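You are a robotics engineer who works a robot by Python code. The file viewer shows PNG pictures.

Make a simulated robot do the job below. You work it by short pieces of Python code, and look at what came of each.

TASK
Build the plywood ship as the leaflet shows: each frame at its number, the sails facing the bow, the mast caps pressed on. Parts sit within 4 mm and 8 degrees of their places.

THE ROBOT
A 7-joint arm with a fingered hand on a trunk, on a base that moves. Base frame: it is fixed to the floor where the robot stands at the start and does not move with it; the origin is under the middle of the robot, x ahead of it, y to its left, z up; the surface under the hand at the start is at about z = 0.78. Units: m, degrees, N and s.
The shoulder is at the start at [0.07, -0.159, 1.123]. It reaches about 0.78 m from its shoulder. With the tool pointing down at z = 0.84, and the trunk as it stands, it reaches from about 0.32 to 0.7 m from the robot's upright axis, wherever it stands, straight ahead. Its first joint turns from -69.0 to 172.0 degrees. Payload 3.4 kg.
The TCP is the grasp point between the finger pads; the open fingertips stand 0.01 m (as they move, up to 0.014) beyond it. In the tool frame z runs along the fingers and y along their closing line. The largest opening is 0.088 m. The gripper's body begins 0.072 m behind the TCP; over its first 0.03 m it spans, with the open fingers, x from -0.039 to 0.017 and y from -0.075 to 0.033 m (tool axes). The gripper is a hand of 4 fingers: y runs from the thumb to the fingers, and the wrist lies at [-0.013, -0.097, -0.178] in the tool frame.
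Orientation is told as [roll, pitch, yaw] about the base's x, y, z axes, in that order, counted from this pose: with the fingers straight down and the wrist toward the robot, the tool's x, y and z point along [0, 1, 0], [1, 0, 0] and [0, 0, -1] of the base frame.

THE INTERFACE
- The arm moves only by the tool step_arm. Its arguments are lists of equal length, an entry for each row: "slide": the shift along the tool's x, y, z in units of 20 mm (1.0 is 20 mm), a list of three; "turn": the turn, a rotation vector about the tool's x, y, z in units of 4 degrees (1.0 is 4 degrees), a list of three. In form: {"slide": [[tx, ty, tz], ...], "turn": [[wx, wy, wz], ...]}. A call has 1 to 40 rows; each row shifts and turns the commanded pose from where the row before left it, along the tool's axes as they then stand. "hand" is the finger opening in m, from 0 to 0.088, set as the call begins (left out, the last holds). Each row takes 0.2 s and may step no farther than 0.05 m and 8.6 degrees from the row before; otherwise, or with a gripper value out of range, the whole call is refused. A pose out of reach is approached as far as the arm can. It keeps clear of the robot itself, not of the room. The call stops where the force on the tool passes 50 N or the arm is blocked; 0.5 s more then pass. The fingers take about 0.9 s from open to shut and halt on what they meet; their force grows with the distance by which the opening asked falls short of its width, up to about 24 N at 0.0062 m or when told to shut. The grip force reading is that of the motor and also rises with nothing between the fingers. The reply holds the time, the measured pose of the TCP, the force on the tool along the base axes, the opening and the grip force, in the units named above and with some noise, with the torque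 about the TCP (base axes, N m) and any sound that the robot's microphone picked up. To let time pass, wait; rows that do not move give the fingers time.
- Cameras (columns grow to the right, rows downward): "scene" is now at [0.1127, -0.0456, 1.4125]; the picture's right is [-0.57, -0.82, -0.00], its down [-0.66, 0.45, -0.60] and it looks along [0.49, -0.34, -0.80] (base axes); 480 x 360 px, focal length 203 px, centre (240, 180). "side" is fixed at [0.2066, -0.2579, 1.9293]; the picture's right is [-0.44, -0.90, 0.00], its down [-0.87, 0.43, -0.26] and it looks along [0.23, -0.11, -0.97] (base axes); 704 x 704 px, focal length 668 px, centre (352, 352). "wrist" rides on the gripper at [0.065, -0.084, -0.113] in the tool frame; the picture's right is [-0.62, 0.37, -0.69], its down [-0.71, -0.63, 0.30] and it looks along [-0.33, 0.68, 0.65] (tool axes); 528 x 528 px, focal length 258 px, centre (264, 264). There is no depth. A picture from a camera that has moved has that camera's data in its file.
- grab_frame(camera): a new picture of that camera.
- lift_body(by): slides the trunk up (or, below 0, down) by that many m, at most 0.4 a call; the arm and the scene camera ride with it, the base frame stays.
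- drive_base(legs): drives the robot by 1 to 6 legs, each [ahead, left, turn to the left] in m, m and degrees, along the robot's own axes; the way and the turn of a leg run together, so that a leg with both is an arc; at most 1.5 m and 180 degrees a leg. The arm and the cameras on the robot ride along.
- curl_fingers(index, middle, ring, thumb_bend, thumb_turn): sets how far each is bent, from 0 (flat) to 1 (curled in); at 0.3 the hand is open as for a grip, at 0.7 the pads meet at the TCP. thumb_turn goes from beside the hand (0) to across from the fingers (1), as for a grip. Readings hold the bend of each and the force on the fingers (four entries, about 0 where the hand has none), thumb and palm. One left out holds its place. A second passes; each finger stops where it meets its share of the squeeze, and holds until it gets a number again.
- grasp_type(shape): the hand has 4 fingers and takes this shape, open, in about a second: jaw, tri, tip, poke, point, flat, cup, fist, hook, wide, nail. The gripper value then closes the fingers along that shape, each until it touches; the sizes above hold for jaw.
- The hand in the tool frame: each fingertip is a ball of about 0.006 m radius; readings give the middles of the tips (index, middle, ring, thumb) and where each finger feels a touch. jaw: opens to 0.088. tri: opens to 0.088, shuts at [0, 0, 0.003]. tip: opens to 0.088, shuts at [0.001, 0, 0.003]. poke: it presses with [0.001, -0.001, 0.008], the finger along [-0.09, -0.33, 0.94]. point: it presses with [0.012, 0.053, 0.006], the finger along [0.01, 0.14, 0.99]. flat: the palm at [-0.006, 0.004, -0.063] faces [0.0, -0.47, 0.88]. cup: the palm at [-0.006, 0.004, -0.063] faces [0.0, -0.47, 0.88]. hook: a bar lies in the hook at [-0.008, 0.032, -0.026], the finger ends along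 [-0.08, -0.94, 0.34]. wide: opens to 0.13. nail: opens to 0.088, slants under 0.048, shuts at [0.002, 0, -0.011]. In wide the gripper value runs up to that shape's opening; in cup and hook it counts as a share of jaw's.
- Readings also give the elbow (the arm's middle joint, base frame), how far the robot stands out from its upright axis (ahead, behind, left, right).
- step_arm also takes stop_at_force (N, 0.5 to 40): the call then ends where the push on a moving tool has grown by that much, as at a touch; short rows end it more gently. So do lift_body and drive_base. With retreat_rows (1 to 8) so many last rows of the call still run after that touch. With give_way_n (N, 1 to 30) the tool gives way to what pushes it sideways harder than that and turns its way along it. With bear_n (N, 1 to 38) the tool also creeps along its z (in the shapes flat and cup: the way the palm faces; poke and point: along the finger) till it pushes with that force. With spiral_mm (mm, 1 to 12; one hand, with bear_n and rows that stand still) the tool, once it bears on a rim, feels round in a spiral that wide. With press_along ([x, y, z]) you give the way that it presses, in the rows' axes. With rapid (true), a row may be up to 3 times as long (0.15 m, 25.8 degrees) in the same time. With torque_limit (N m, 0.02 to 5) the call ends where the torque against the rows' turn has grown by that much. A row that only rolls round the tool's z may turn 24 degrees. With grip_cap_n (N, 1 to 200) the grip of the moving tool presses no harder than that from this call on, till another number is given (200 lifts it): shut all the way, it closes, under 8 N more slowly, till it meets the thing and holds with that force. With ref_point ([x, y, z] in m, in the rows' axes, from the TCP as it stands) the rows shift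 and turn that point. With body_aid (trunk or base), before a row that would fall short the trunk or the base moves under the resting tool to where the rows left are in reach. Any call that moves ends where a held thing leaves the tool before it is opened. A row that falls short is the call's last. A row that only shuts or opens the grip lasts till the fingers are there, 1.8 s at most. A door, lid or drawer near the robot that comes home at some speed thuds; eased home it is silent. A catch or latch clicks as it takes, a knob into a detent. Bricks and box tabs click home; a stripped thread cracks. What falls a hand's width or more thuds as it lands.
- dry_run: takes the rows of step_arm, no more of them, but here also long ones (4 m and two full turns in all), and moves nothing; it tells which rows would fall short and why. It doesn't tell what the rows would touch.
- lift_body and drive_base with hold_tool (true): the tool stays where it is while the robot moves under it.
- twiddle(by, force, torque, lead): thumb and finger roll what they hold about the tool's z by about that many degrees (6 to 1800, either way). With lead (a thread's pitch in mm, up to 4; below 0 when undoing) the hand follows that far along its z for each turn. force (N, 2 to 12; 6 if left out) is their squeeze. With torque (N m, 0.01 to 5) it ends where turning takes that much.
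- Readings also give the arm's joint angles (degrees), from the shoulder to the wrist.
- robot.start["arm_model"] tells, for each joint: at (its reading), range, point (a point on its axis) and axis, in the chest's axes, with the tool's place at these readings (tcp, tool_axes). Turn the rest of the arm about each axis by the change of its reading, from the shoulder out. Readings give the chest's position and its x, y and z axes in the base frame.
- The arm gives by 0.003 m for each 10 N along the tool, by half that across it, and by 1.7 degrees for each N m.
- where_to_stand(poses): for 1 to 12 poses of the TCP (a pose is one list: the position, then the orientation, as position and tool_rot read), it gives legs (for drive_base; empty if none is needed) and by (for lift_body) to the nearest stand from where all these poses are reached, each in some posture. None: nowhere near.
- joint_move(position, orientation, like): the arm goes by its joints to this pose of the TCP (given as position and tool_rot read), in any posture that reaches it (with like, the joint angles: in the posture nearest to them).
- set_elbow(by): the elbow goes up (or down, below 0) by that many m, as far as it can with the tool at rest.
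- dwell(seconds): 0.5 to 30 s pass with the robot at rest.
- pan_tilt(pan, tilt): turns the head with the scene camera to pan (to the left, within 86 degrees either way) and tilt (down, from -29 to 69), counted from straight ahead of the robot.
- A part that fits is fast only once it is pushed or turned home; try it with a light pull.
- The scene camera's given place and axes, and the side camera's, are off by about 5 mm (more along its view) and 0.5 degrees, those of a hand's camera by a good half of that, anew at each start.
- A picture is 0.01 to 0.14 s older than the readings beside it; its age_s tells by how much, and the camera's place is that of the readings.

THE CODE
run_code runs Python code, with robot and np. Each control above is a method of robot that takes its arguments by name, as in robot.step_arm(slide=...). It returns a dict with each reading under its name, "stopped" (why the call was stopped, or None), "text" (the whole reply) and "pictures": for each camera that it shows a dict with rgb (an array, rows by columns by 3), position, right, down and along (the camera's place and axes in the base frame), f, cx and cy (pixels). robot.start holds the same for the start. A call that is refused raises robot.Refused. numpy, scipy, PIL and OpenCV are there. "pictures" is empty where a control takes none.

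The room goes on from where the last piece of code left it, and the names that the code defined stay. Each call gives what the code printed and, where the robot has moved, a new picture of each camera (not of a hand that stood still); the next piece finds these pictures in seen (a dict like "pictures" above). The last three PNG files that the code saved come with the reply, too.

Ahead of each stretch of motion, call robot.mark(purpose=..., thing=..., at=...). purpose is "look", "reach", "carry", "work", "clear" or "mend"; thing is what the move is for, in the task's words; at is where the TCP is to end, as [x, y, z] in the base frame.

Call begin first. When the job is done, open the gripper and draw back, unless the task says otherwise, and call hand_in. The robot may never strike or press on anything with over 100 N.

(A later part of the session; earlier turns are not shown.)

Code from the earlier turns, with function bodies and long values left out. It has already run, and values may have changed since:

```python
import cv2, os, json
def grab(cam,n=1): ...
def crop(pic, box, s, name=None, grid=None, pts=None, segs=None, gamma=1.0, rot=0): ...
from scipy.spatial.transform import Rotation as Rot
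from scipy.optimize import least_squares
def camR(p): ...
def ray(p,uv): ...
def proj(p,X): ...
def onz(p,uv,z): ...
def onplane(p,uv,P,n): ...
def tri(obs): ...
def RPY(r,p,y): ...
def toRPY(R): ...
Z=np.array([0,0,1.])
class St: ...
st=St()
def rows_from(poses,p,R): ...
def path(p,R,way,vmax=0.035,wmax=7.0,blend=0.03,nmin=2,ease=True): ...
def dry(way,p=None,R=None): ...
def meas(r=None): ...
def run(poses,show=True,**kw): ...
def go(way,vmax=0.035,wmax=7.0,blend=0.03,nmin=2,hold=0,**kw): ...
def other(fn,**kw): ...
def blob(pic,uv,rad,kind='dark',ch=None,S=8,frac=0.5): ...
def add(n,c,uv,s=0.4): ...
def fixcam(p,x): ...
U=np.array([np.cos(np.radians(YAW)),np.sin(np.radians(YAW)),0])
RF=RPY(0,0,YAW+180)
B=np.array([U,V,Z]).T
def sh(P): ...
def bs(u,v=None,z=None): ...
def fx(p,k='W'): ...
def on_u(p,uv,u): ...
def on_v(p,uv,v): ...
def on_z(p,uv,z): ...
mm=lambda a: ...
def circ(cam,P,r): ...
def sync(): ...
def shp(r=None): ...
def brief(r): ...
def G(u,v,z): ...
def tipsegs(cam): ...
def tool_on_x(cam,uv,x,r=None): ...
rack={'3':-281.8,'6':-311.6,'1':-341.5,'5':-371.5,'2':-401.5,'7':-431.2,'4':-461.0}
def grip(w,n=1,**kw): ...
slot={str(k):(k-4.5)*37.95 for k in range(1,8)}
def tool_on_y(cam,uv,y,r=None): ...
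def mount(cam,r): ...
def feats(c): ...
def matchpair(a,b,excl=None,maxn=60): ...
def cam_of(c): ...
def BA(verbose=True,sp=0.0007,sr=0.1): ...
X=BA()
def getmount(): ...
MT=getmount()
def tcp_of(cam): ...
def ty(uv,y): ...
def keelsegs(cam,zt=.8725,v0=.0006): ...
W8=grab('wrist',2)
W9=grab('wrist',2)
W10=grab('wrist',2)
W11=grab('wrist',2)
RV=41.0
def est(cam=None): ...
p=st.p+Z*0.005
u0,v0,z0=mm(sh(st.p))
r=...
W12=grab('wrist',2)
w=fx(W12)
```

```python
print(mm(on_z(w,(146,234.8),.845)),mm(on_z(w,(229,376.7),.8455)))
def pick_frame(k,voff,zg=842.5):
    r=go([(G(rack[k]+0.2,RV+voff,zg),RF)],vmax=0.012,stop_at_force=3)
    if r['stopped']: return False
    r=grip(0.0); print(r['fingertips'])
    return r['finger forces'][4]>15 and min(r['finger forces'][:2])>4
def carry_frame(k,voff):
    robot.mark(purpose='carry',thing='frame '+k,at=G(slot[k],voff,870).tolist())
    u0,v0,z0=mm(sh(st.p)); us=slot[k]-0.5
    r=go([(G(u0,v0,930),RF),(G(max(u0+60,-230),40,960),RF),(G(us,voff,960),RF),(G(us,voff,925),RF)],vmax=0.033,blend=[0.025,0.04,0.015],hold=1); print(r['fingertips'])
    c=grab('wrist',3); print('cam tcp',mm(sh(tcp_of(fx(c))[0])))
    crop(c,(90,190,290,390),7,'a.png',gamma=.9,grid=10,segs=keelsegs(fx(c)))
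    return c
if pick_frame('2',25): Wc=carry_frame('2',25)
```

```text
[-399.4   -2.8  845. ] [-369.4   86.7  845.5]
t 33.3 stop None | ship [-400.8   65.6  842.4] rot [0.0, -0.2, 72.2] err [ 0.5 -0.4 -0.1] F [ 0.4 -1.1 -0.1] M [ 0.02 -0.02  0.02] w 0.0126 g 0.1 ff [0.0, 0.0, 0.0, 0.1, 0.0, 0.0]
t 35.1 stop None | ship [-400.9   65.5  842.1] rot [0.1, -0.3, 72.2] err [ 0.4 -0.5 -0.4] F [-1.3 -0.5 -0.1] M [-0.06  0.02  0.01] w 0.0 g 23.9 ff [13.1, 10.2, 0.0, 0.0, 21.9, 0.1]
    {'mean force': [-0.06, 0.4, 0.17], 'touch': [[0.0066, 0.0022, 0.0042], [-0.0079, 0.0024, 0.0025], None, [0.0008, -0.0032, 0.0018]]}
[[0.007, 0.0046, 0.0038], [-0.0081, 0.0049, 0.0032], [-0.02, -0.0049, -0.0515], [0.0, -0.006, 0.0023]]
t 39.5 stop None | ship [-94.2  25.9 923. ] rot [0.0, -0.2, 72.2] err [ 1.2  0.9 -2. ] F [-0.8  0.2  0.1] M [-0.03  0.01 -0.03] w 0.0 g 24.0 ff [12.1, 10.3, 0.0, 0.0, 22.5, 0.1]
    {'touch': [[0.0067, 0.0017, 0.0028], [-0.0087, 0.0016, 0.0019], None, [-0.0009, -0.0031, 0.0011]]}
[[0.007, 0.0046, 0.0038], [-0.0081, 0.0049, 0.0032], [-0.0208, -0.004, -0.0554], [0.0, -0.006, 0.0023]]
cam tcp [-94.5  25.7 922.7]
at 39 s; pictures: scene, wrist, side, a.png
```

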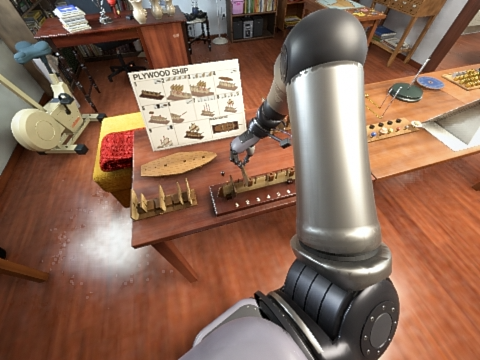

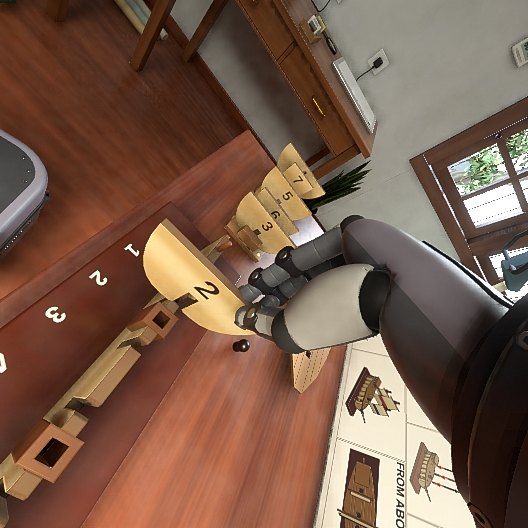

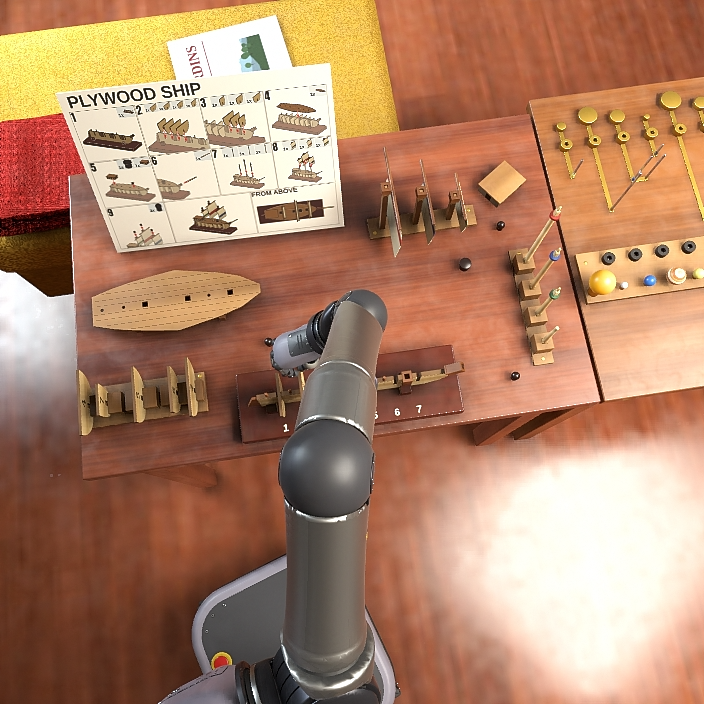

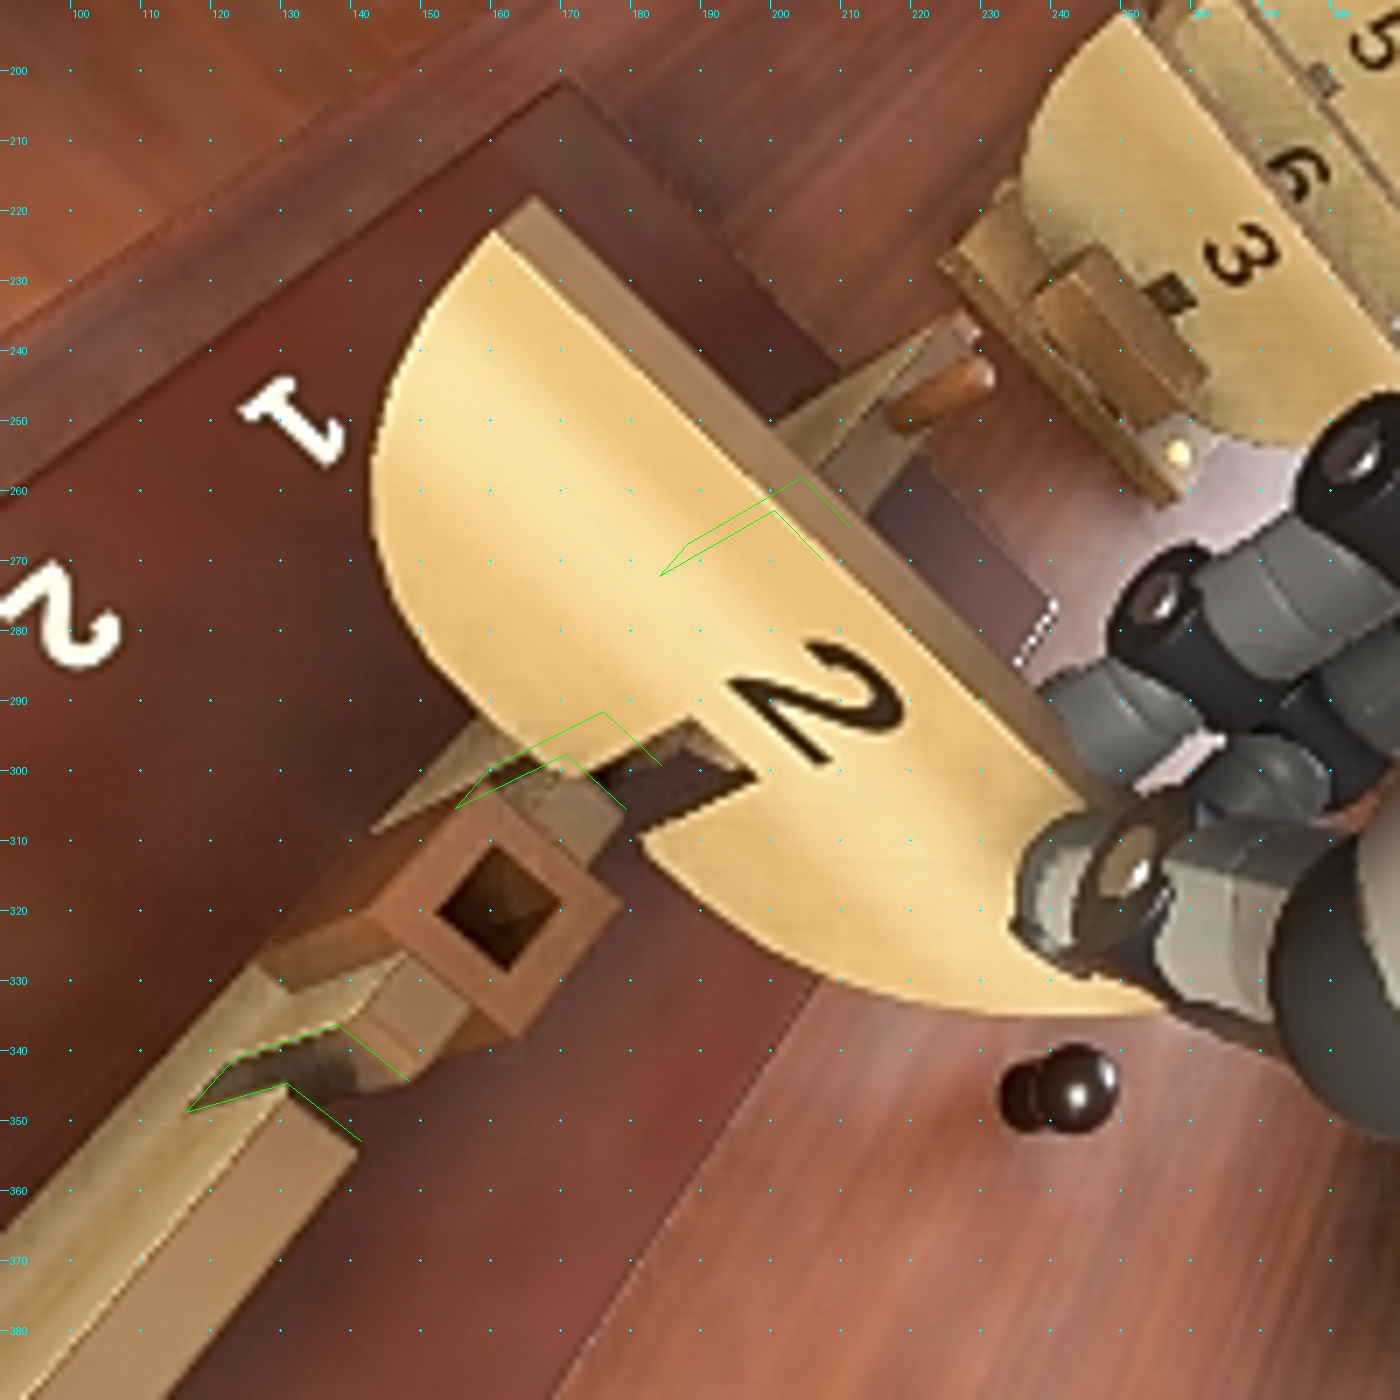

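```python
def reloc(pic,obs,sp=0.0009,sr=0.12,verbose=True):
    c=fx(pic); P=np.array([o[0] for o in obs]); uv=np.array([o[1] for o in obs]); sg=np.array([o[2] for o in obs])[:,None]
    pri=np.array([sp]*3+[np.radians(sr)]*3)
    s=least_squares(lambda x:np.concatenate([x/pri,((proj(fixcam(c,x),P)-uv)/sg).ravel()]),np.zeros(6),x_scale=pri,loss='soft_l1',f_scale=2)
    q=fixcam(c,s.x)
    if verbose: print('reloc shift',mm(B.T@camR(c)@s.x[:3]),np.degrees(s.x[3:]).round(2),'res',(proj(q,P)-uv).round(1).tolist())
    return q
def keelobs(pic,names):
    c=fx(pic); obs=[]
    for n in names:
        uv=proj(c,X[n]); d=(X[n]-c['position'])@c['along']
        rad=(0.0075 if n[0]=='m' else 0.011)*c['f']/d
        if uv.min()<rad or uv.max()>527-rad: continue
        q=blob(pic,uv,rad,'dark' if n[0]!='n' else 'white')
        if np.linalg.norm(np.array(q)-uv)<4: obs.append((X[n],q,0.3 if n[0]=='m' else 0.5))
    return obs
def frame_err(pic,k,names,pts,y=-.003):
    q=reloc(pic,keelobs(pic,names)); p,R=tcp_of(q); print('tcp',mm(sh(p)))
    T=np.array([ty(uv,y) for uv in pts]); Pw=sh(p+T@R.T); print(mm(T).tolist()); print(mm(Pw).tolist())
    du=slot[k]+0.2-(Pw[:,0].mean()*1000-2.5); dvv=0.6-Pw[:4,1].mean()*1000; print('move',du,dvv); return du,dvv
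du,dvv=frame_err(Wc,'2',['m1','m2','n1','n2','n3'],[(188.5,292.3),(198.5,301.2),(171,301),(181,309.5),(160.3,222.6),(245,305)])
```

```text
reloc shift [0.1 0.  1.1] [ 0.07 -0.06 -0.03] res [[0.1, -0.0], [0.0, 0.1], [-1.7, -0.4], [0.2, -0.0], [0.1, -0.1]]
tcp [-94.5  25.6 923.8]
[[27.4, -3.0, 30.8], [18.8, -3.0, 30.3], [26.9, -3.0, 55.6], [17.7, -3.0, 55.0], [68.5, -3.0, 0.2], [5.3, -3.0, -2.4]]
[[-91.5, -1.8, 893.0], [-91.5, 6.7, 893.5], [-91.6, -1.5, 868.2], [-91.6, 7.7, 868.8], [-91.3, -42.9, 923.7], [-91.4, 20.3, 926.1]]
move -0.6964244280876954 -2.19065945083589
at 39 s; pictures: none, as the robot has not moved
```

```python
def plan_frame(pic,k,names,pts,y=-.003):
    q=reloc(pic,keelobs(pic,names)); p,R=tcp_of(q); print('tcp',mm(sh(p)),'cmd',mm(sh(st.p)))
    T=np.array([ty(uv,y) for uv in pts]); Pw=sh(p+T@R.T); print(mm(Pw).tolist())
    e=Pw[5]-Pw[4]; roll1=np.degrees(np.arctan2(e[2],e[1]))
    s=Pw[2:4].mean(0)-Pw[:2].mean(0); roll2=np.degrees(np.arctan2(s[1],-s[2])); roll=0.75*roll1+0.25*roll2
    c=Pw[:4].mean(0)-np.array([.0025,0,0]); Q=Rot.from_rotvec(-np.radians(roll)*U).as_matrix()
    tgt=np.array([slot[k]/1000+.0002,.0006,c[2]])
    pn=bs(tgt)+Q@(p-bs(c)); d=pn-p; print('roll',roll1,roll2,'move',mm(d@B))
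    return st.p+d, Q@st.R, pn
def insert_frame(k,pn,Rn,pabs,zend=864):
    dz=zend/1000-pabs[2]
    r=go([(pn-Z*.003,Rn),(pn+Z*dz,Rn)],vmax=0.005,blend=0.002,stop_at_force=5); print(r['fingertips'])
    c=grab('wrist',2); print('cam tcp',mm(sh(tcp_of(fx(c))[0]))); crop(c,(110,190,290,370),6,'a.png',gamma=.9,grid=10); return c
pl=plan_frame(Wc,'2',['m1','m2','n2','n3'],[(188.5,292.3),(198.5,301.2),(171,301),(181,309.5),(160.3,222.6),(245,305)])
Wd=insert_frame('2',*pl)
```

```text
reloc shift [ 0.1 -0.   1.1] [ 0.03 -0.01 -0.  ] res [[0.0, -0.1], [0.0, 0.1], [0.0, -0.1], [-0.1, -0.2]]
tcp [-94.4  25.6 923.8] cmd [-95.4  25.  925. ]
[[-91.5, -1.8, 893.0], [-91.5, 6.8, 893.5], [-91.6, -1.4, 868.2], [-91.6, 7.8, 868.8], [-91.3, -42.8, 923.7], [-91.4, 20.4, 926.1]]
roll 2.2076153782367633 1.6010222304384545 move [-0.6 -0.8 -0.8]
t 43.1 stop stopped in row 15: the force on the tool changed by as much as was asked; the commanded pose now lies on the row's line, as far along as the tool got | ship [-96.2  26.4 869.1] rot [2.2, -0.4, 72.0] err [0. 0. 0.] F [-0.5  1.7  0.4] M [ 0.   -0.01 -0.06] w 0.0 g 24.4 ff [12.4, 11.1, 0.0, 0.0, 23.0, 0.0]
    {'touch': [[0.0071, 0.002, 0.0026], [-0.0048, 0.0025, 0.0031], None, [0.0005, -0.0036, 0.0017]], 'stopped in row 15': "the force on the tool changed by as much as was asked; the commanded pose now lies on the row's line, as far along as the tool got"}
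[[0.007, 0.0046, 0.0038], [-0.0041, 0.0058, 0.0031], [-0.0208, -0.004, -0.0554], [0.0016, -0.0071, 0.0015]]
cam tcp [-95.6  24.9 869.5]
at 43 s; pictures: scene, wrist, side, a.png
```

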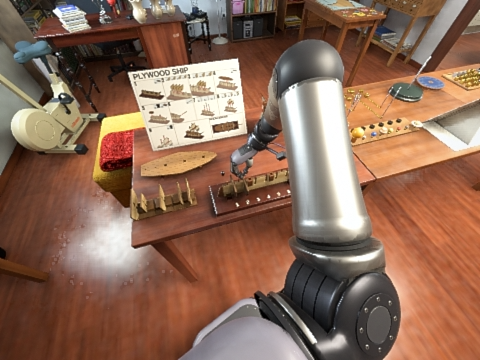

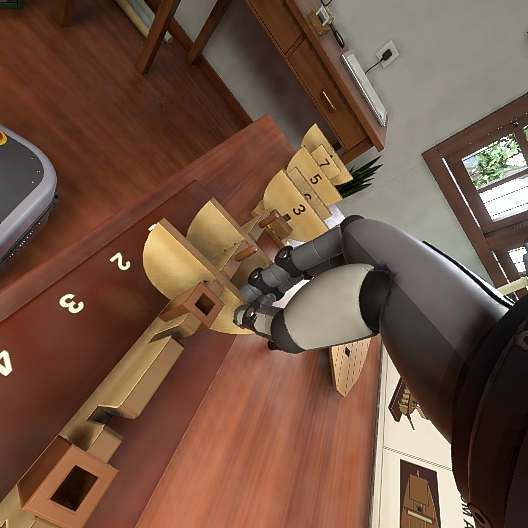

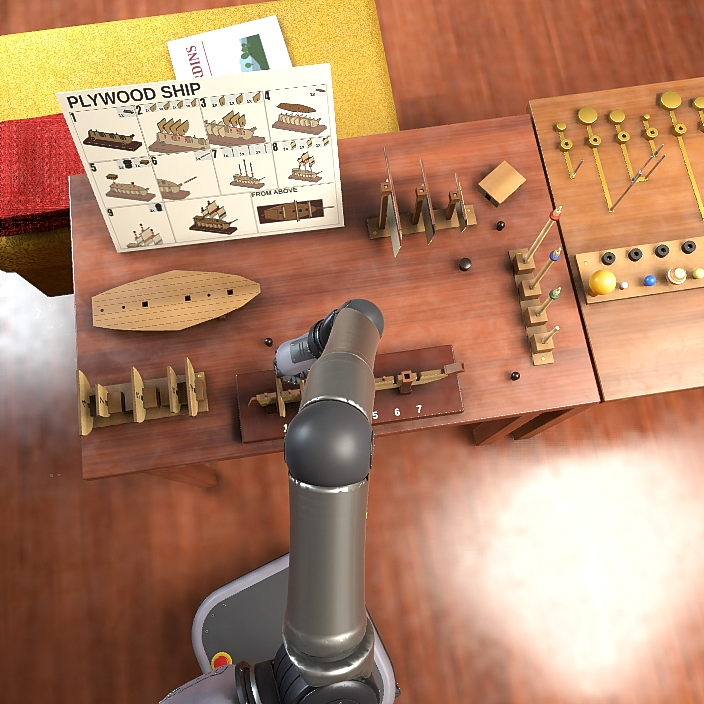

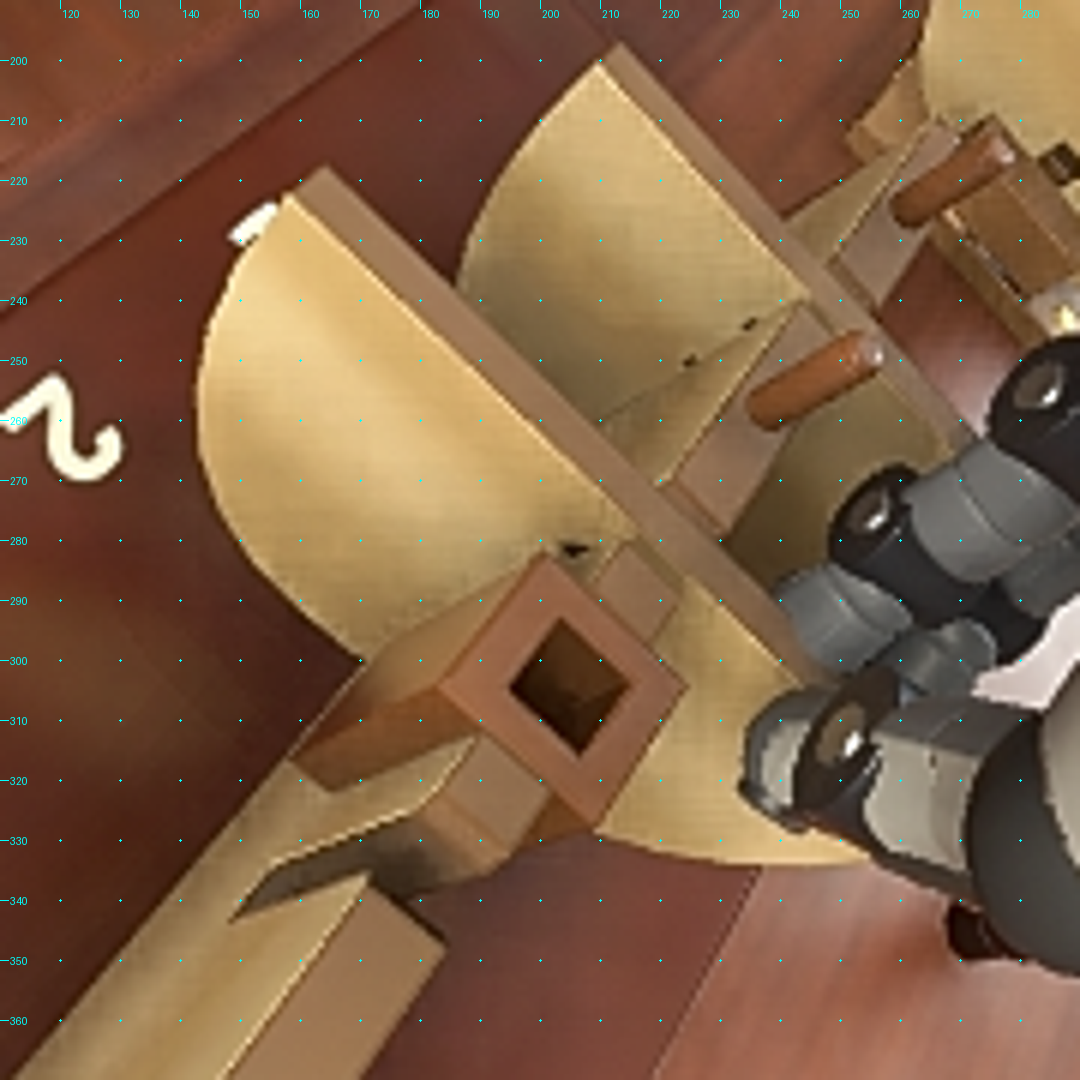

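```python
RFp=Rot.from_rotvec(-np.radians(2.0)*U).as_matrix()@RF
def next_frame(prev,k,voff):
    robot.mark(purpose='clear',thing='frame '+prev,at=(st.p+Z*.04).tolist())
    r=grip(0.012)
    robot.mark(purpose='reach',thing='frame '+k,at=G(rack[k],RV+voff,843).tolist())
    p,R=est(); st.p,st.R=p,R
    u0,v0,z0=mm(sh(st.p))
    r=go([(G(u0,v0,918),st.R),(G(rack[k]+0.5,RV+voff,910),RF),(G(rack[k]+0.5,RV+voff,864),RF)],vmax=0.035,blend=[0.022,0.025],hold=1)
    c=grab('wrist',2); p,R=est(c); print('est',mm(sh(p))); st.p=p
    crop(c,(120,200,340,420),4,'b.png',segs=tipsegs(fx(c)),gamma=.8,grid=10)
    return c
def carry_frame(k,voff):
    robot.mark(purpose='carry',thing='frame '+k,at=G(slot[k],voff,870).tolist())
    u0,v0,z0=mm(sh(st.p)); us=slot[k]-0.5
    r=go([(G(u0,v0,930),RF),(G(max(u0+70,-215),40,960),RFp),(G(us,voff,960),RFp),(G(us,voff,933),RFp)],vmax=0.033,blend=[0.025,0.04,0.015],hold=1); print(r['fingertips'])
    c=grab('wrist',3); print('cam tcp',mm(sh(tcp_of(fx(c))[0])))
    crop(c,(110,190,270,350),7,'a.png',gamma=.9,grid=10)
    return c
Wh=next_frame('2','3',27)
if pick_frame('3',27): Wc=carry_frame('3',27)
```

```text
t 44.2 stop None | ship [-95.6  25.3 867.6] rot [2.3, -0.4, 72.1] err [ 0.6 -1.2 -1.5] F [ 0.4 -0.2  1.1] M [-0.03  0.04  0.04] w 0.0126 g 0.0 ff [0.1, 0.0, 0.1, 0.0, 0.0, 0.0]
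    {'mean force': [0.51, 0.07, 0.8]}
t 46.9 stop None | ship [-282.2   68.5  863.7] rot [0.3, 0.3, 72.3] err [-0.9  0.5 -0.3] F [-0.7  0.3 -0.9] M [0.   0.03 0.04] w 0.0133 g 0.1 ff [0.1, 0.0, 0.0, 0.0, 0.0, 0.0]
est [-281.8   68.6  863.6]
t 48.4 stop None | ship [-281.5   69.2  843.3] rot [0.3, 0.2, 72.3] err [0.1 1.2 0.8] F [-0.6 -0.6 -0.1] M [ 0.02 -0.02  0.03] w 0.0133 g 0.1 ff [0.0, 0.0, 0.1, 0.0, 0.0, 0.0]
t 49.6 stop None | ship [-281.4   69.   843.1] rot [0.3, 0.2, 72.3] err [0.2 1.  0.6] F [-0.6 -0.8 -0.8] M [-0.03  0.03 -0.03] w 0.0009 g 23.8 ff [11.8, 9.5, 0.0, 0.1, 20.6, 0.0]
    {'mean force': [0.02, 0.34, 0.19], 'touch': [[0.0077, 0.0019, 0.004], [-0.0084, 0.0027, 0.0033], None, [-0.0002, -0.0026, 0.0018]]}
[[0.0084, 0.0049, 0.0033], [-0.0085, 0.0048, 0.0022], [-0.0208, -0.0065, -0.0479], [-0.0002, -0.0075, 0.0018]]
t 52.9 stop None | ship [-57.4  25.4 934.3] rot [1.9, 0.2, 72.1] err [ 0.1 -1.6  1.3] F [ 0.5 -0.9 -1.1] M [0.   0.   0.02] w 0.0007 g 23.7 ff [12.4, 10.1, 0.0, 0.0, 22.5, 0.0]
    {'touch': [[0.0067, 0.0025, 0.0033], [-0.0085, 0.0025, 0.0019], None, [-0.0001, -0.0029, 0.0018]]}
[[0.0074, 0.0055, 0.003], [-0.009, 0.0048, 0.0025], [-0.0212, -0.0042, -0.0553], [-0.0002, -0.0075, 0.0018]]
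cam tcp [-57.7  26.4 934.6]
at 53 s; pictures: scene, wrist, side, b.png, a.png
```

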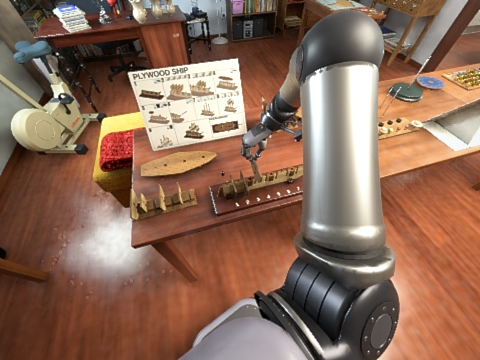

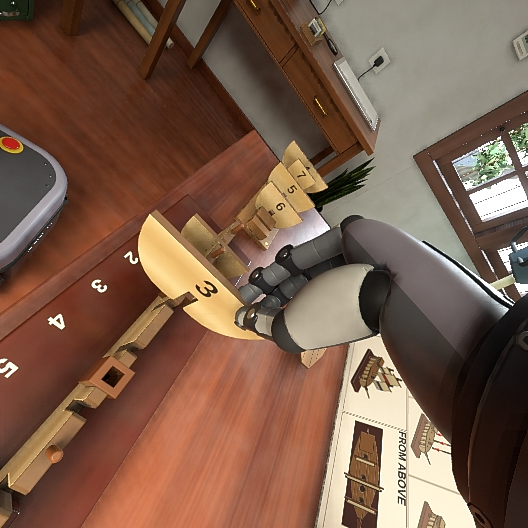

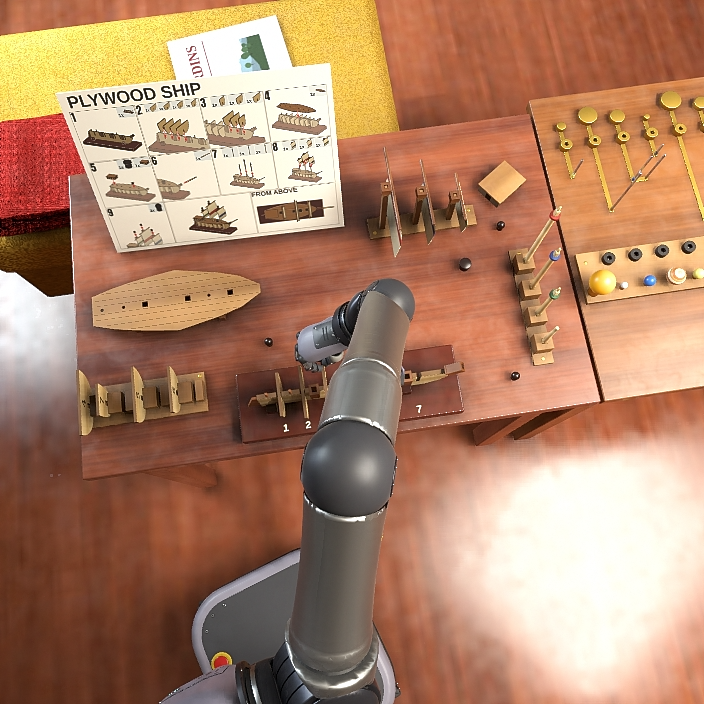

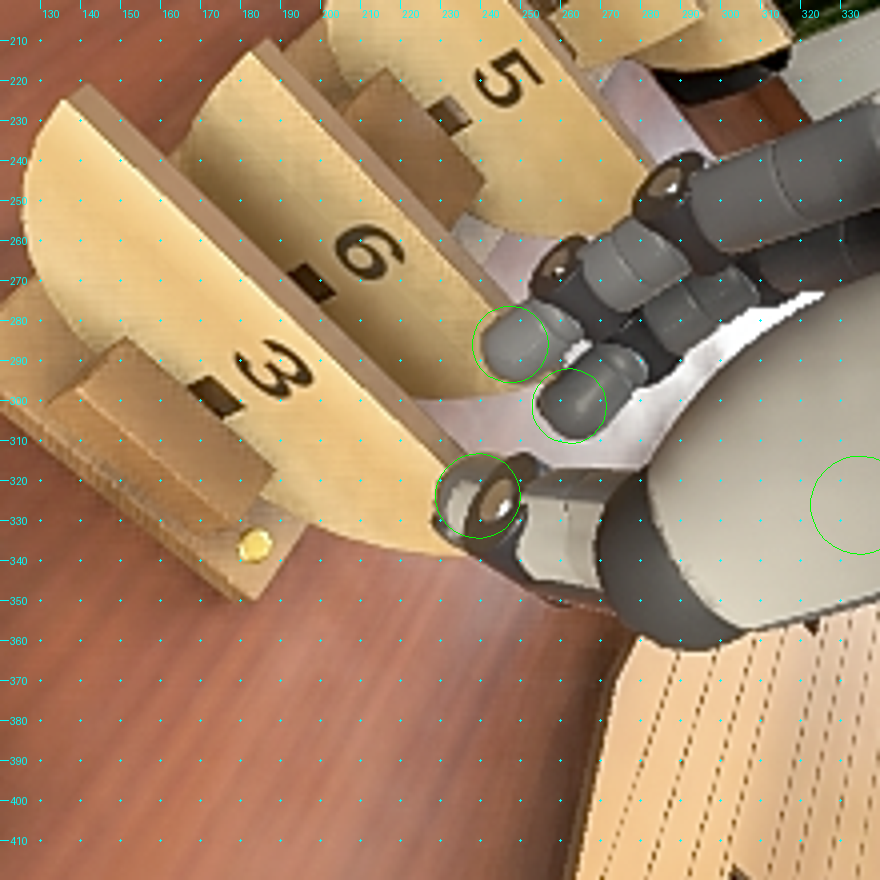

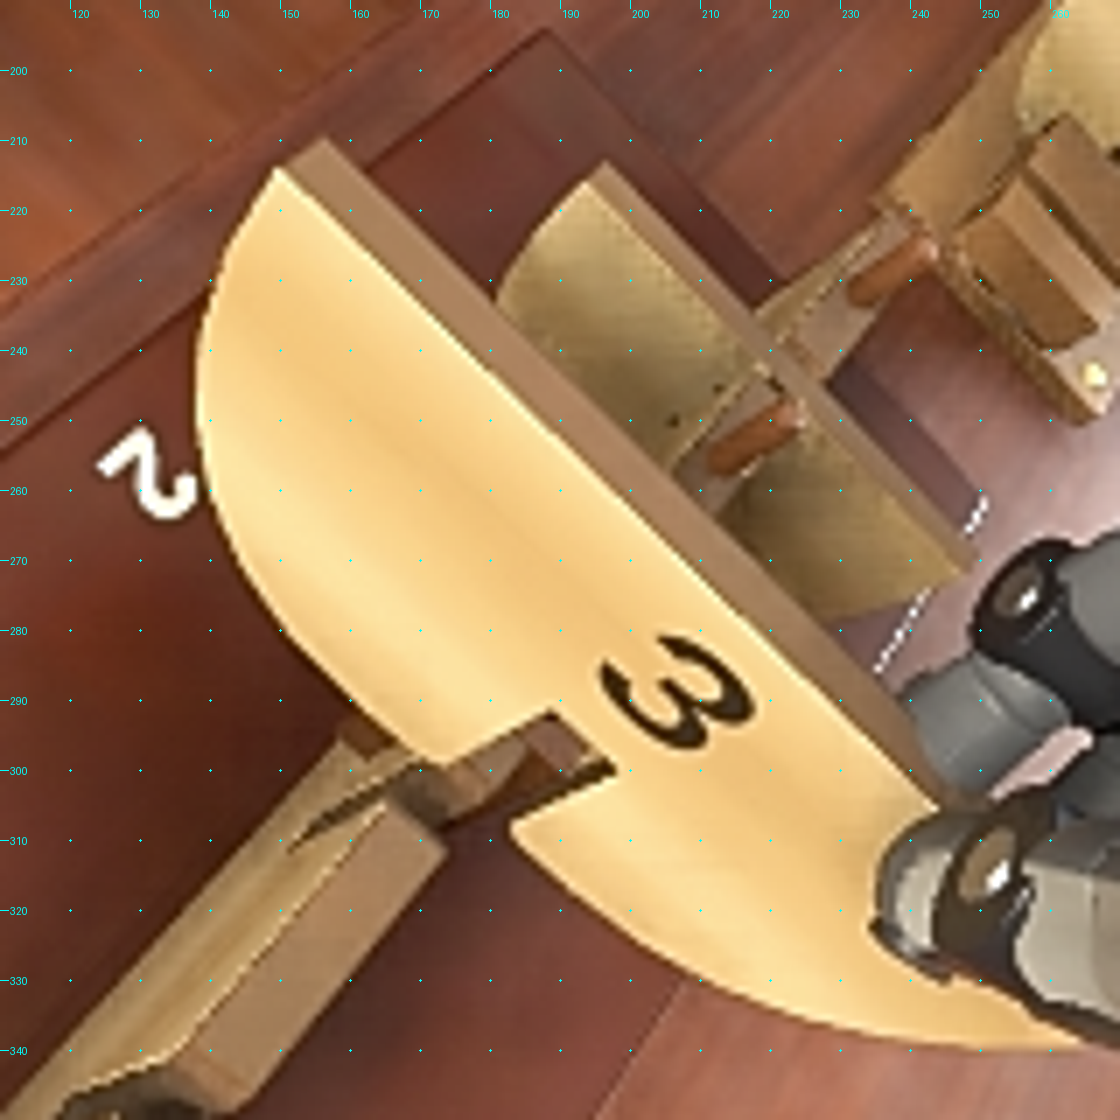

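```python
HW={'1':35.6,'2':43.5,'3':49.4,'4':54.4,'5':46.4,'6':38.6,'7':26.4}
def fit_frame(k,pts,hb=55.0,verbose=True):
    # model in tool-like axes: x toward N, y normal, z down; origin top centre of thumb-side face
    M=np.array([[4.2,0,29.7],[-4.2,0,29.7],[4.6,0,hb],[-4.6,0,hb],[HW[k],0,0]])/1000
    def pose(x): return x[:3],Rot.from_rotvec(x[3:6]).as_matrix()
    def res(x):
        t,R=pose(x); M2=M.copy(); M2[2:4,2]+=x[6]; M2[:2,2]+=x[7]
        e=(proj(MT,t+M2@R.T)-np.array(pts[:5])).ravel()/0.5
        a,b=proj(MT,t+np.array([[.03,0,0],[-.03,0,0]])@R.T); d=(b-a)/np.linalg.norm(b-a); le=((np.array(pts[5])-a)@np.array([-d[1],d[0]]))/0.5
        c=(R.T@(np.array([0,-.003,.002])-t))[1]/0.0005
        return np.concatenate([e,[le,c,x[3]/np.radians(5),x[5]/np.radians(1.0),x[6]/0.001,x[7]/0.0005]])
    s=least_squares(res,np.array([.025,-.003,-.002,0,0,0,0,0]),x_scale=[.001]*3+[.02]*3+[.001]*2)
    t,R=pose(s.x)
    if verbose: print('t',mm(t),'rot',np.degrees(s.x[3:6]).round(2),mm(s.x[6:]),'cost',s.cost.round(2))
    return t,R
P3=[(188.8,291.3),(198.3,300),(172.5,299.5),(182.7,308),(149.5,213.7),(244,305)]
fit_frame('1',[(189.5,291.8),(199.2,300.3),(171,299.2),(181.3,307.5),(174.5,235.8),(243,304)])
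fit_frame('2',[(188.5,292.3),(198.5,301.2),(171,301),(181,309.5),(160.3,222.6),(245,305)])
fit_frame('3',P3)
pl=plan_frame(Wc,'3',['m2','n3','n4'],P3)
```

```text
t [23.7 -3.4 -1.8] rot [-0.14 -0.06 -0.71] [-0.5  0.3] cost 1.83
t [24.9 -3.2 -1.8] rot [ 1.48 -2.02 -0.19] [-0.9  0.5] cost 2.25
t [25.5 -3.2 -1. ] rot [-0.45 -2.97  0.23] [-1.1  0.5] cost 2.3
reloc shift [ 0.6 -0.5  0.1] [ 0.01 -0.08  0.01] res [[0.0, 0.0], [-0.2, -0.1], [-0.1, -0.1]]
tcp [-57.   25.7 934.5] cmd [-57.4  27.  933. ]
[[-53.9, -3.2, 905.9], [-53.9, 5.0, 905.9], [-53.8, -3.6, 883.1], [-53.8, 5.5, 883.6], [-54.1, -49.2, 935.8], [-54.0, 20.3, 936.4]]
roll 0.47516590191521335 0.08109429589941726 move [-0.3 -0.1 -0.2]
at 53 s; pictures: none, as the robot has not moved
```

```python
Wd=insert_frame('3',*pl); os.replace('a.png','c.png')
def seated(): return st.last['stopped'] is not None and 866<st.last['position'][2]*1000<871.8
if seated():
    Wh=next_frame('3','4',25)
    if pick_frame('4',25): Wc=carry_frame('4',24.5)
```

```text
t 56.8 stop stopped in row 17: the force on the tool changed by as much as was asked; the commanded pose now lies on the row's line, as far along as the tool got | ship [-56.5  26.3 869.7] rot [1.9, 0.2, 72.1] err [0. 0. 0.] F [-1.   0.6  1.9] M [-0.01 -0.    0.02] w 0.0007 g 24.1 ff [13.1, 10.8, 0.1, 0.1, 23.6, 0.1]
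    {'touch': [[0.0069, 0.0026, 0.0031], [-0.009, 0.0024, 0.0022], None, [-0.0016, -0.003, 0.0026]], 'stopped in row 17': "the force on the tool changed by as much as was asked; the commanded pose now lies on the row's line, as far along as the tool got"}
[[0.0074, 0.0055, 0.003], [-0.009, 0.0048, 0.0025], [-0.0214, -0.0033, -0.0546], [-0.0007, -0.0056, 0.0018]]
cam tcp [-58.2  26.3 870. ]
t 58.2 stop None | ship [-56.3  26.3 869.3] rot [1.9, 0.2, 72.1] err [ 0.2 -0.  -0.4] F [ 0.5 -0.5  0. ] M [-0.01  0.01 -0.01] w 0.012 g 0.0 ff [0.0, 0.0, 0.0, 0.0, 0.0, 0.1]
    {'mean force': [0.16, 0.11, 0.66]}
t 62.1 stop None | ship [-462.    65.7  863.5] rot [0.4, 0.2, 72.1] err [-1.5 -0.3 -0.5] F [-0.3  0.4 -0.4] M [ 0.01 -0.03 -0.03] w 0.012 g 0.1 ff [0.1, 0.1, 0.0, 0.0, 0.0, 0.0]
est [-461.1   65.8  863.7]
t 63.6 stop None | ship [-459.9   66.4  842.4] rot [0.4, 0.2, 72.1] err [ 0.9  0.4 -0.1] F [-0.4  0.4  0.6] M [0.01 0.01 0.01] w 0.012 g 0.0 ff [0.1, 0.0, 0.0, 0.1, 0.0, 0.0]
t 64.8 stop None | ship [-460.2   65.9  842.2] rot [0.4, 0.2, 72.1] err [ 0.6 -0.1 -0.3] F [-0.7  0.1 -0.4] M [-0.04  0.02 -0.01] w 0.0011 g 23.6 ff [12.0, 10.2, 0.0, 0.0, 21.5, 0.0]
    {'mean force': [0.1, 0.58, 0.07], 'touch': [[0.0071, 0.003, 0.0031], [-0.0079, 0.0024, 0.0024], None, [-0.0005, -0.0027, 0.0019]]}
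[[0.0072, 0.0054, 0.0039], [-0.0079, 0.0046, 0.0037], [-0.0206, -0.0057, -0.0492], [0.0001, -0.0061, 0.002]]
t 69.5 stop None | ship [-18.4  26.4 933.5] rot [2.5, 0.0, 72.4] err [1.1 1.9 0.5] F [-0.  -0.2  0.3] M [ 0.   -0.01 -0.02] w 0.0002 g 24.6 ff [12.2, 11.2, 0.0, 0.0, 23.4, 0.0]
    {'touch': [[0.0072, 0.002, 0.003], [-0.0082, 0.0018, 0.0027], None, [-0.0006, -0.0029, 0.0019]]}
[[0.0082, 0.0044, 0.003], [-0.0078, 0.0061, 0.0025], [-0.0213, -0.004, -0.0546], [0.0001, -0.0061, 0.002]]
cam tcp [-18.5  26.  934.2]
at 70 s; pictures: scene, wrist, side, c.png, b.png, a.png
```

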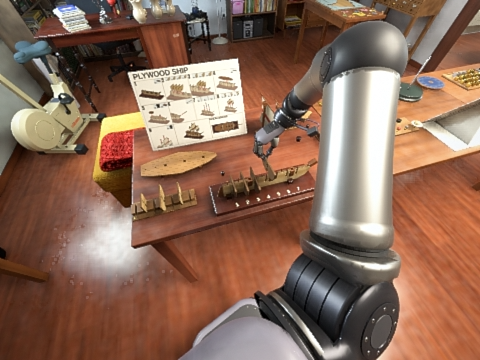

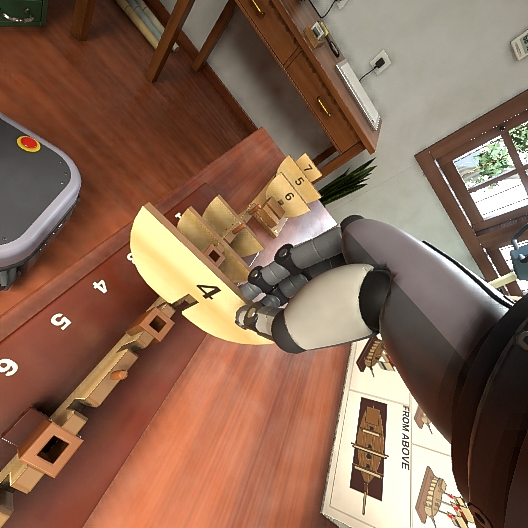

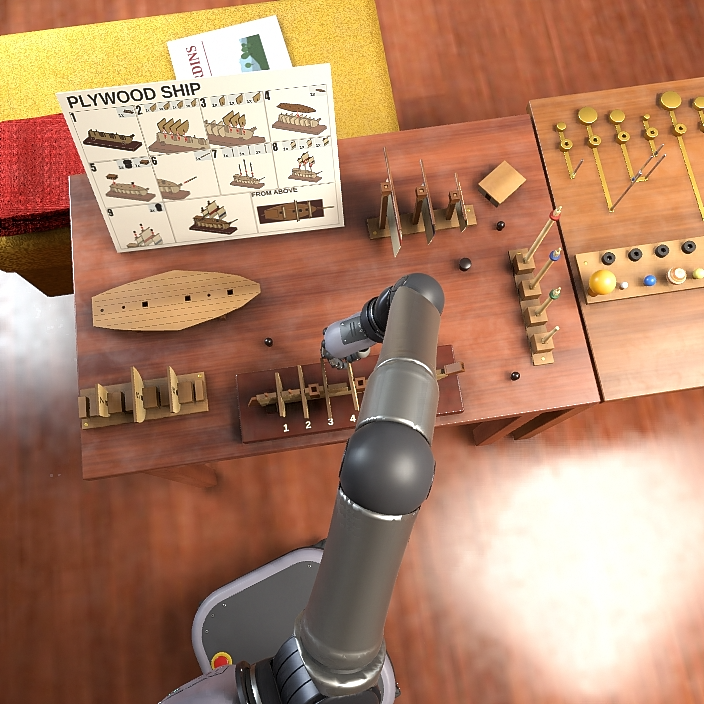

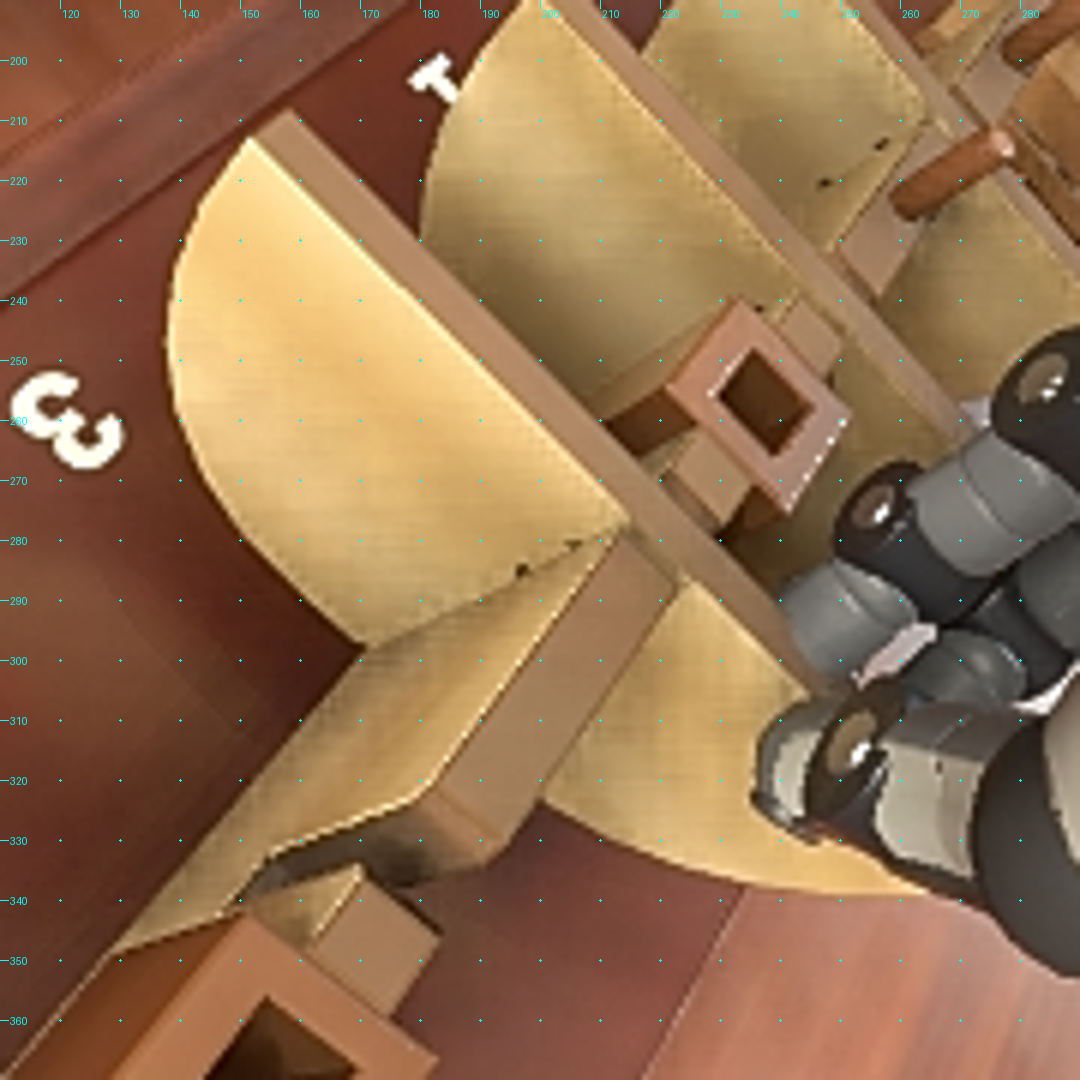

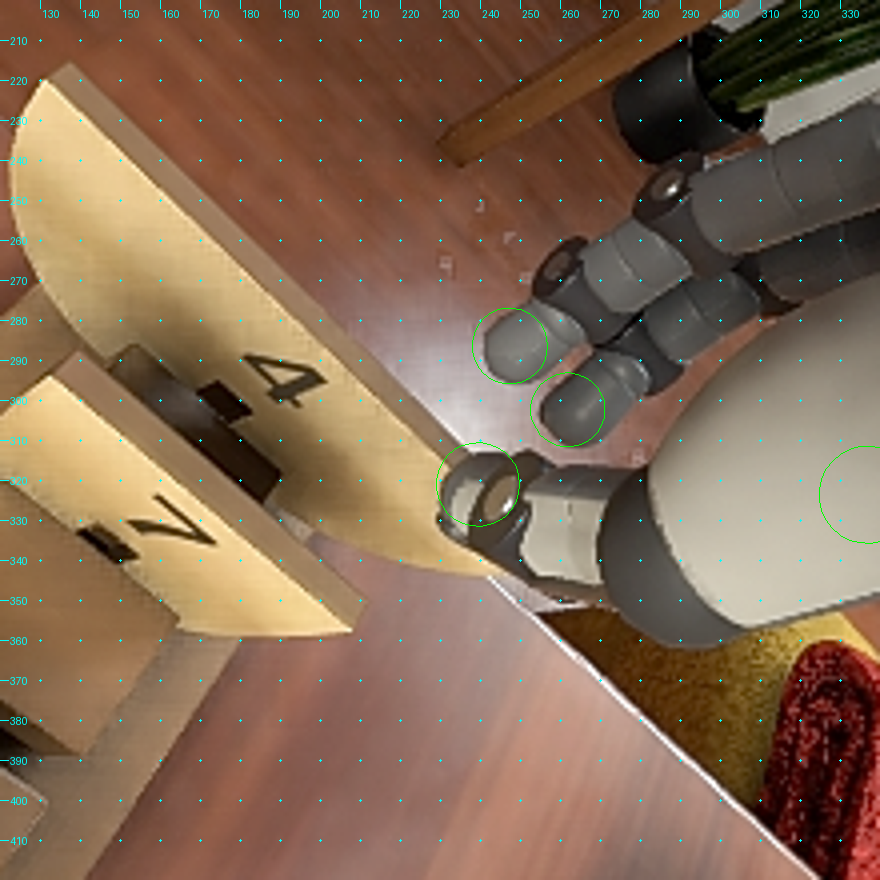

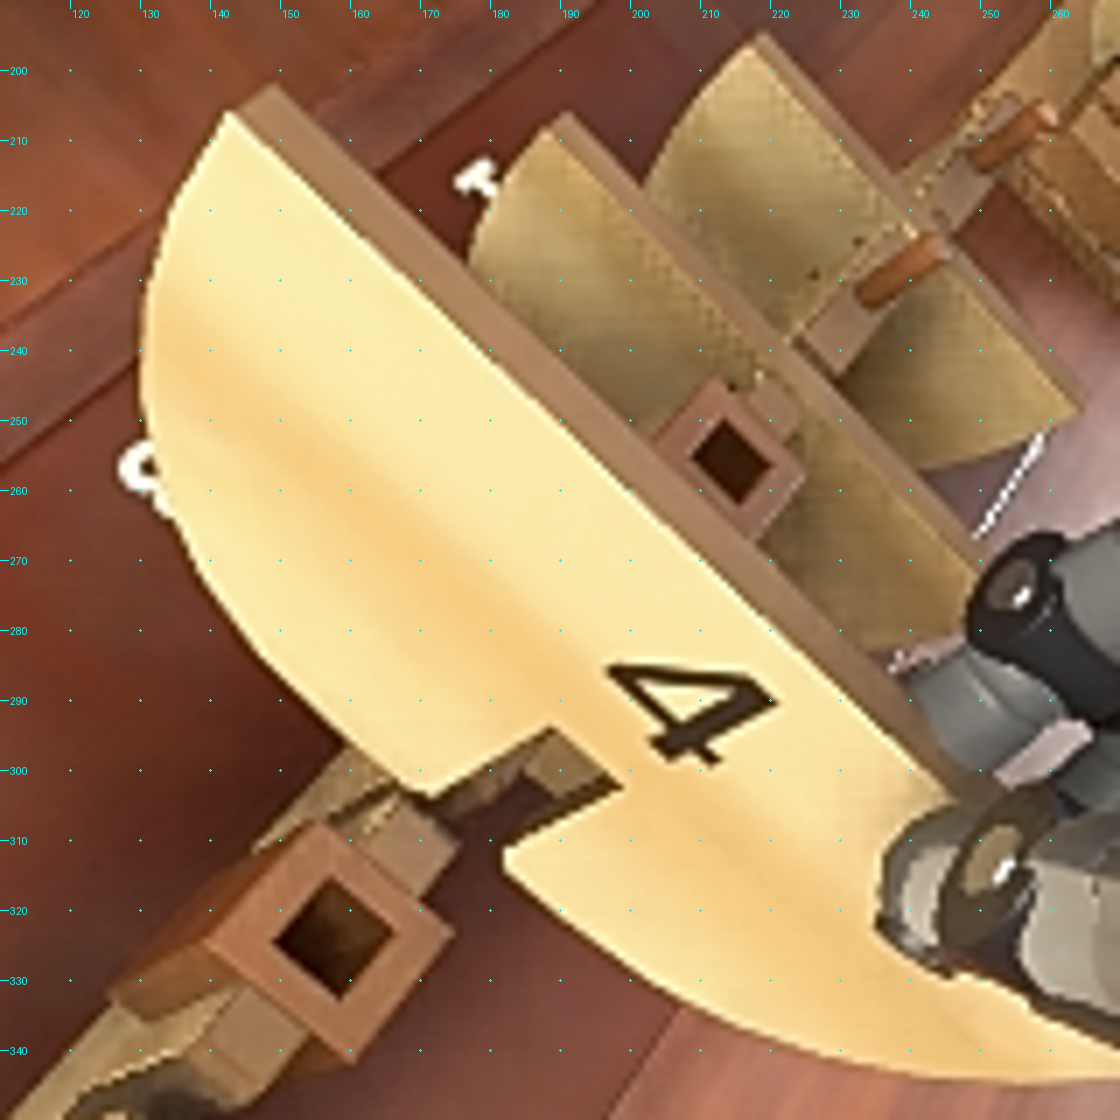

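```python
P4=[(188.7,293.5),(199,302.5),(171,303.7),(181.5,312.5),(142.7,205.8),(245,304.5)]
fit_frame('4',P4,hb=57)
pl=plan_frame(Wc,'4',['m1','m2','m3','n4','n5'],P4)
assert np.linalg.norm(pl[0]-st.p)<0.004
Wd=insert_frame('4',*pl); os.replace('a.png','c.png')
if seated():
    Wh=next_frame('4','5',27); os.remove('b.png')
    if pick_frame('5',27): Wc=carry_frame('5',26.5)
```

```text
t [25.2 -3.1 -1.9] rot [ 2.51 -3.9   0.7 ] [-1.5  0.7] cost 5.27
reloc shift [ 0.2 -0.3 -0.4] [ 0.01 -0.06 -0.01] res [[-0.1, -0.1], [0.0, 0.1], [0.0, -0.0], [-0.0, 0.0], [-0.2, -0.1]]
tcp [-18.3  25.5 933.7] cmd [-19.5  24.5 933. ]
[[-15.1, -2.4, 903.2], [-15.2, 6.4, 903.5], [-15.1, -2.1, 876.2], [-15.1, 7.7, 876.5], [-14.8, -54.0, 936.4], [-15.3, 20.1, 936.6]]
roll 0.16596902031043612 1.6550932733230312 move [-1.2 -1.4 -0.2]
t 71.4 stop stopped in row 7: the force on the tool changed by as much as was asked; the commanded pose now lies on the row's line, as far along as the tool got | ship [-20.6  24.9 920.4] rot [2.6, 0.1, 72.4] err [0. 0. 0.] F [-0.6 -0.4  1.6] M [ 0.01 -0.03  0.01] w 0.0001 g 24.2 ff [11.1, 12.4, 0.0, 0.0, 23.4, 0.0]
    {'touch': [[0.0067, -0.0003, 0.0014], [-0.0059, 0.003, 0.003], None, [0.0001, -0.0032, 0.0022]], 'stopped in row 7': "the force on the tool changed by as much as was asked; the commanded pose now lies on the row's line, as far along as the tool got"}
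[[0.0077, 0.0034, 0.0012], [-0.0058, 0.0066, 0.0026], [-0.0213, -0.004, -0.0546], [-0.0009, -0.0065, 0.0019]]
cam tcp [-20.3  24.6 920.9]
at 71 s; pictures: scene, wrist, side, c.png
```

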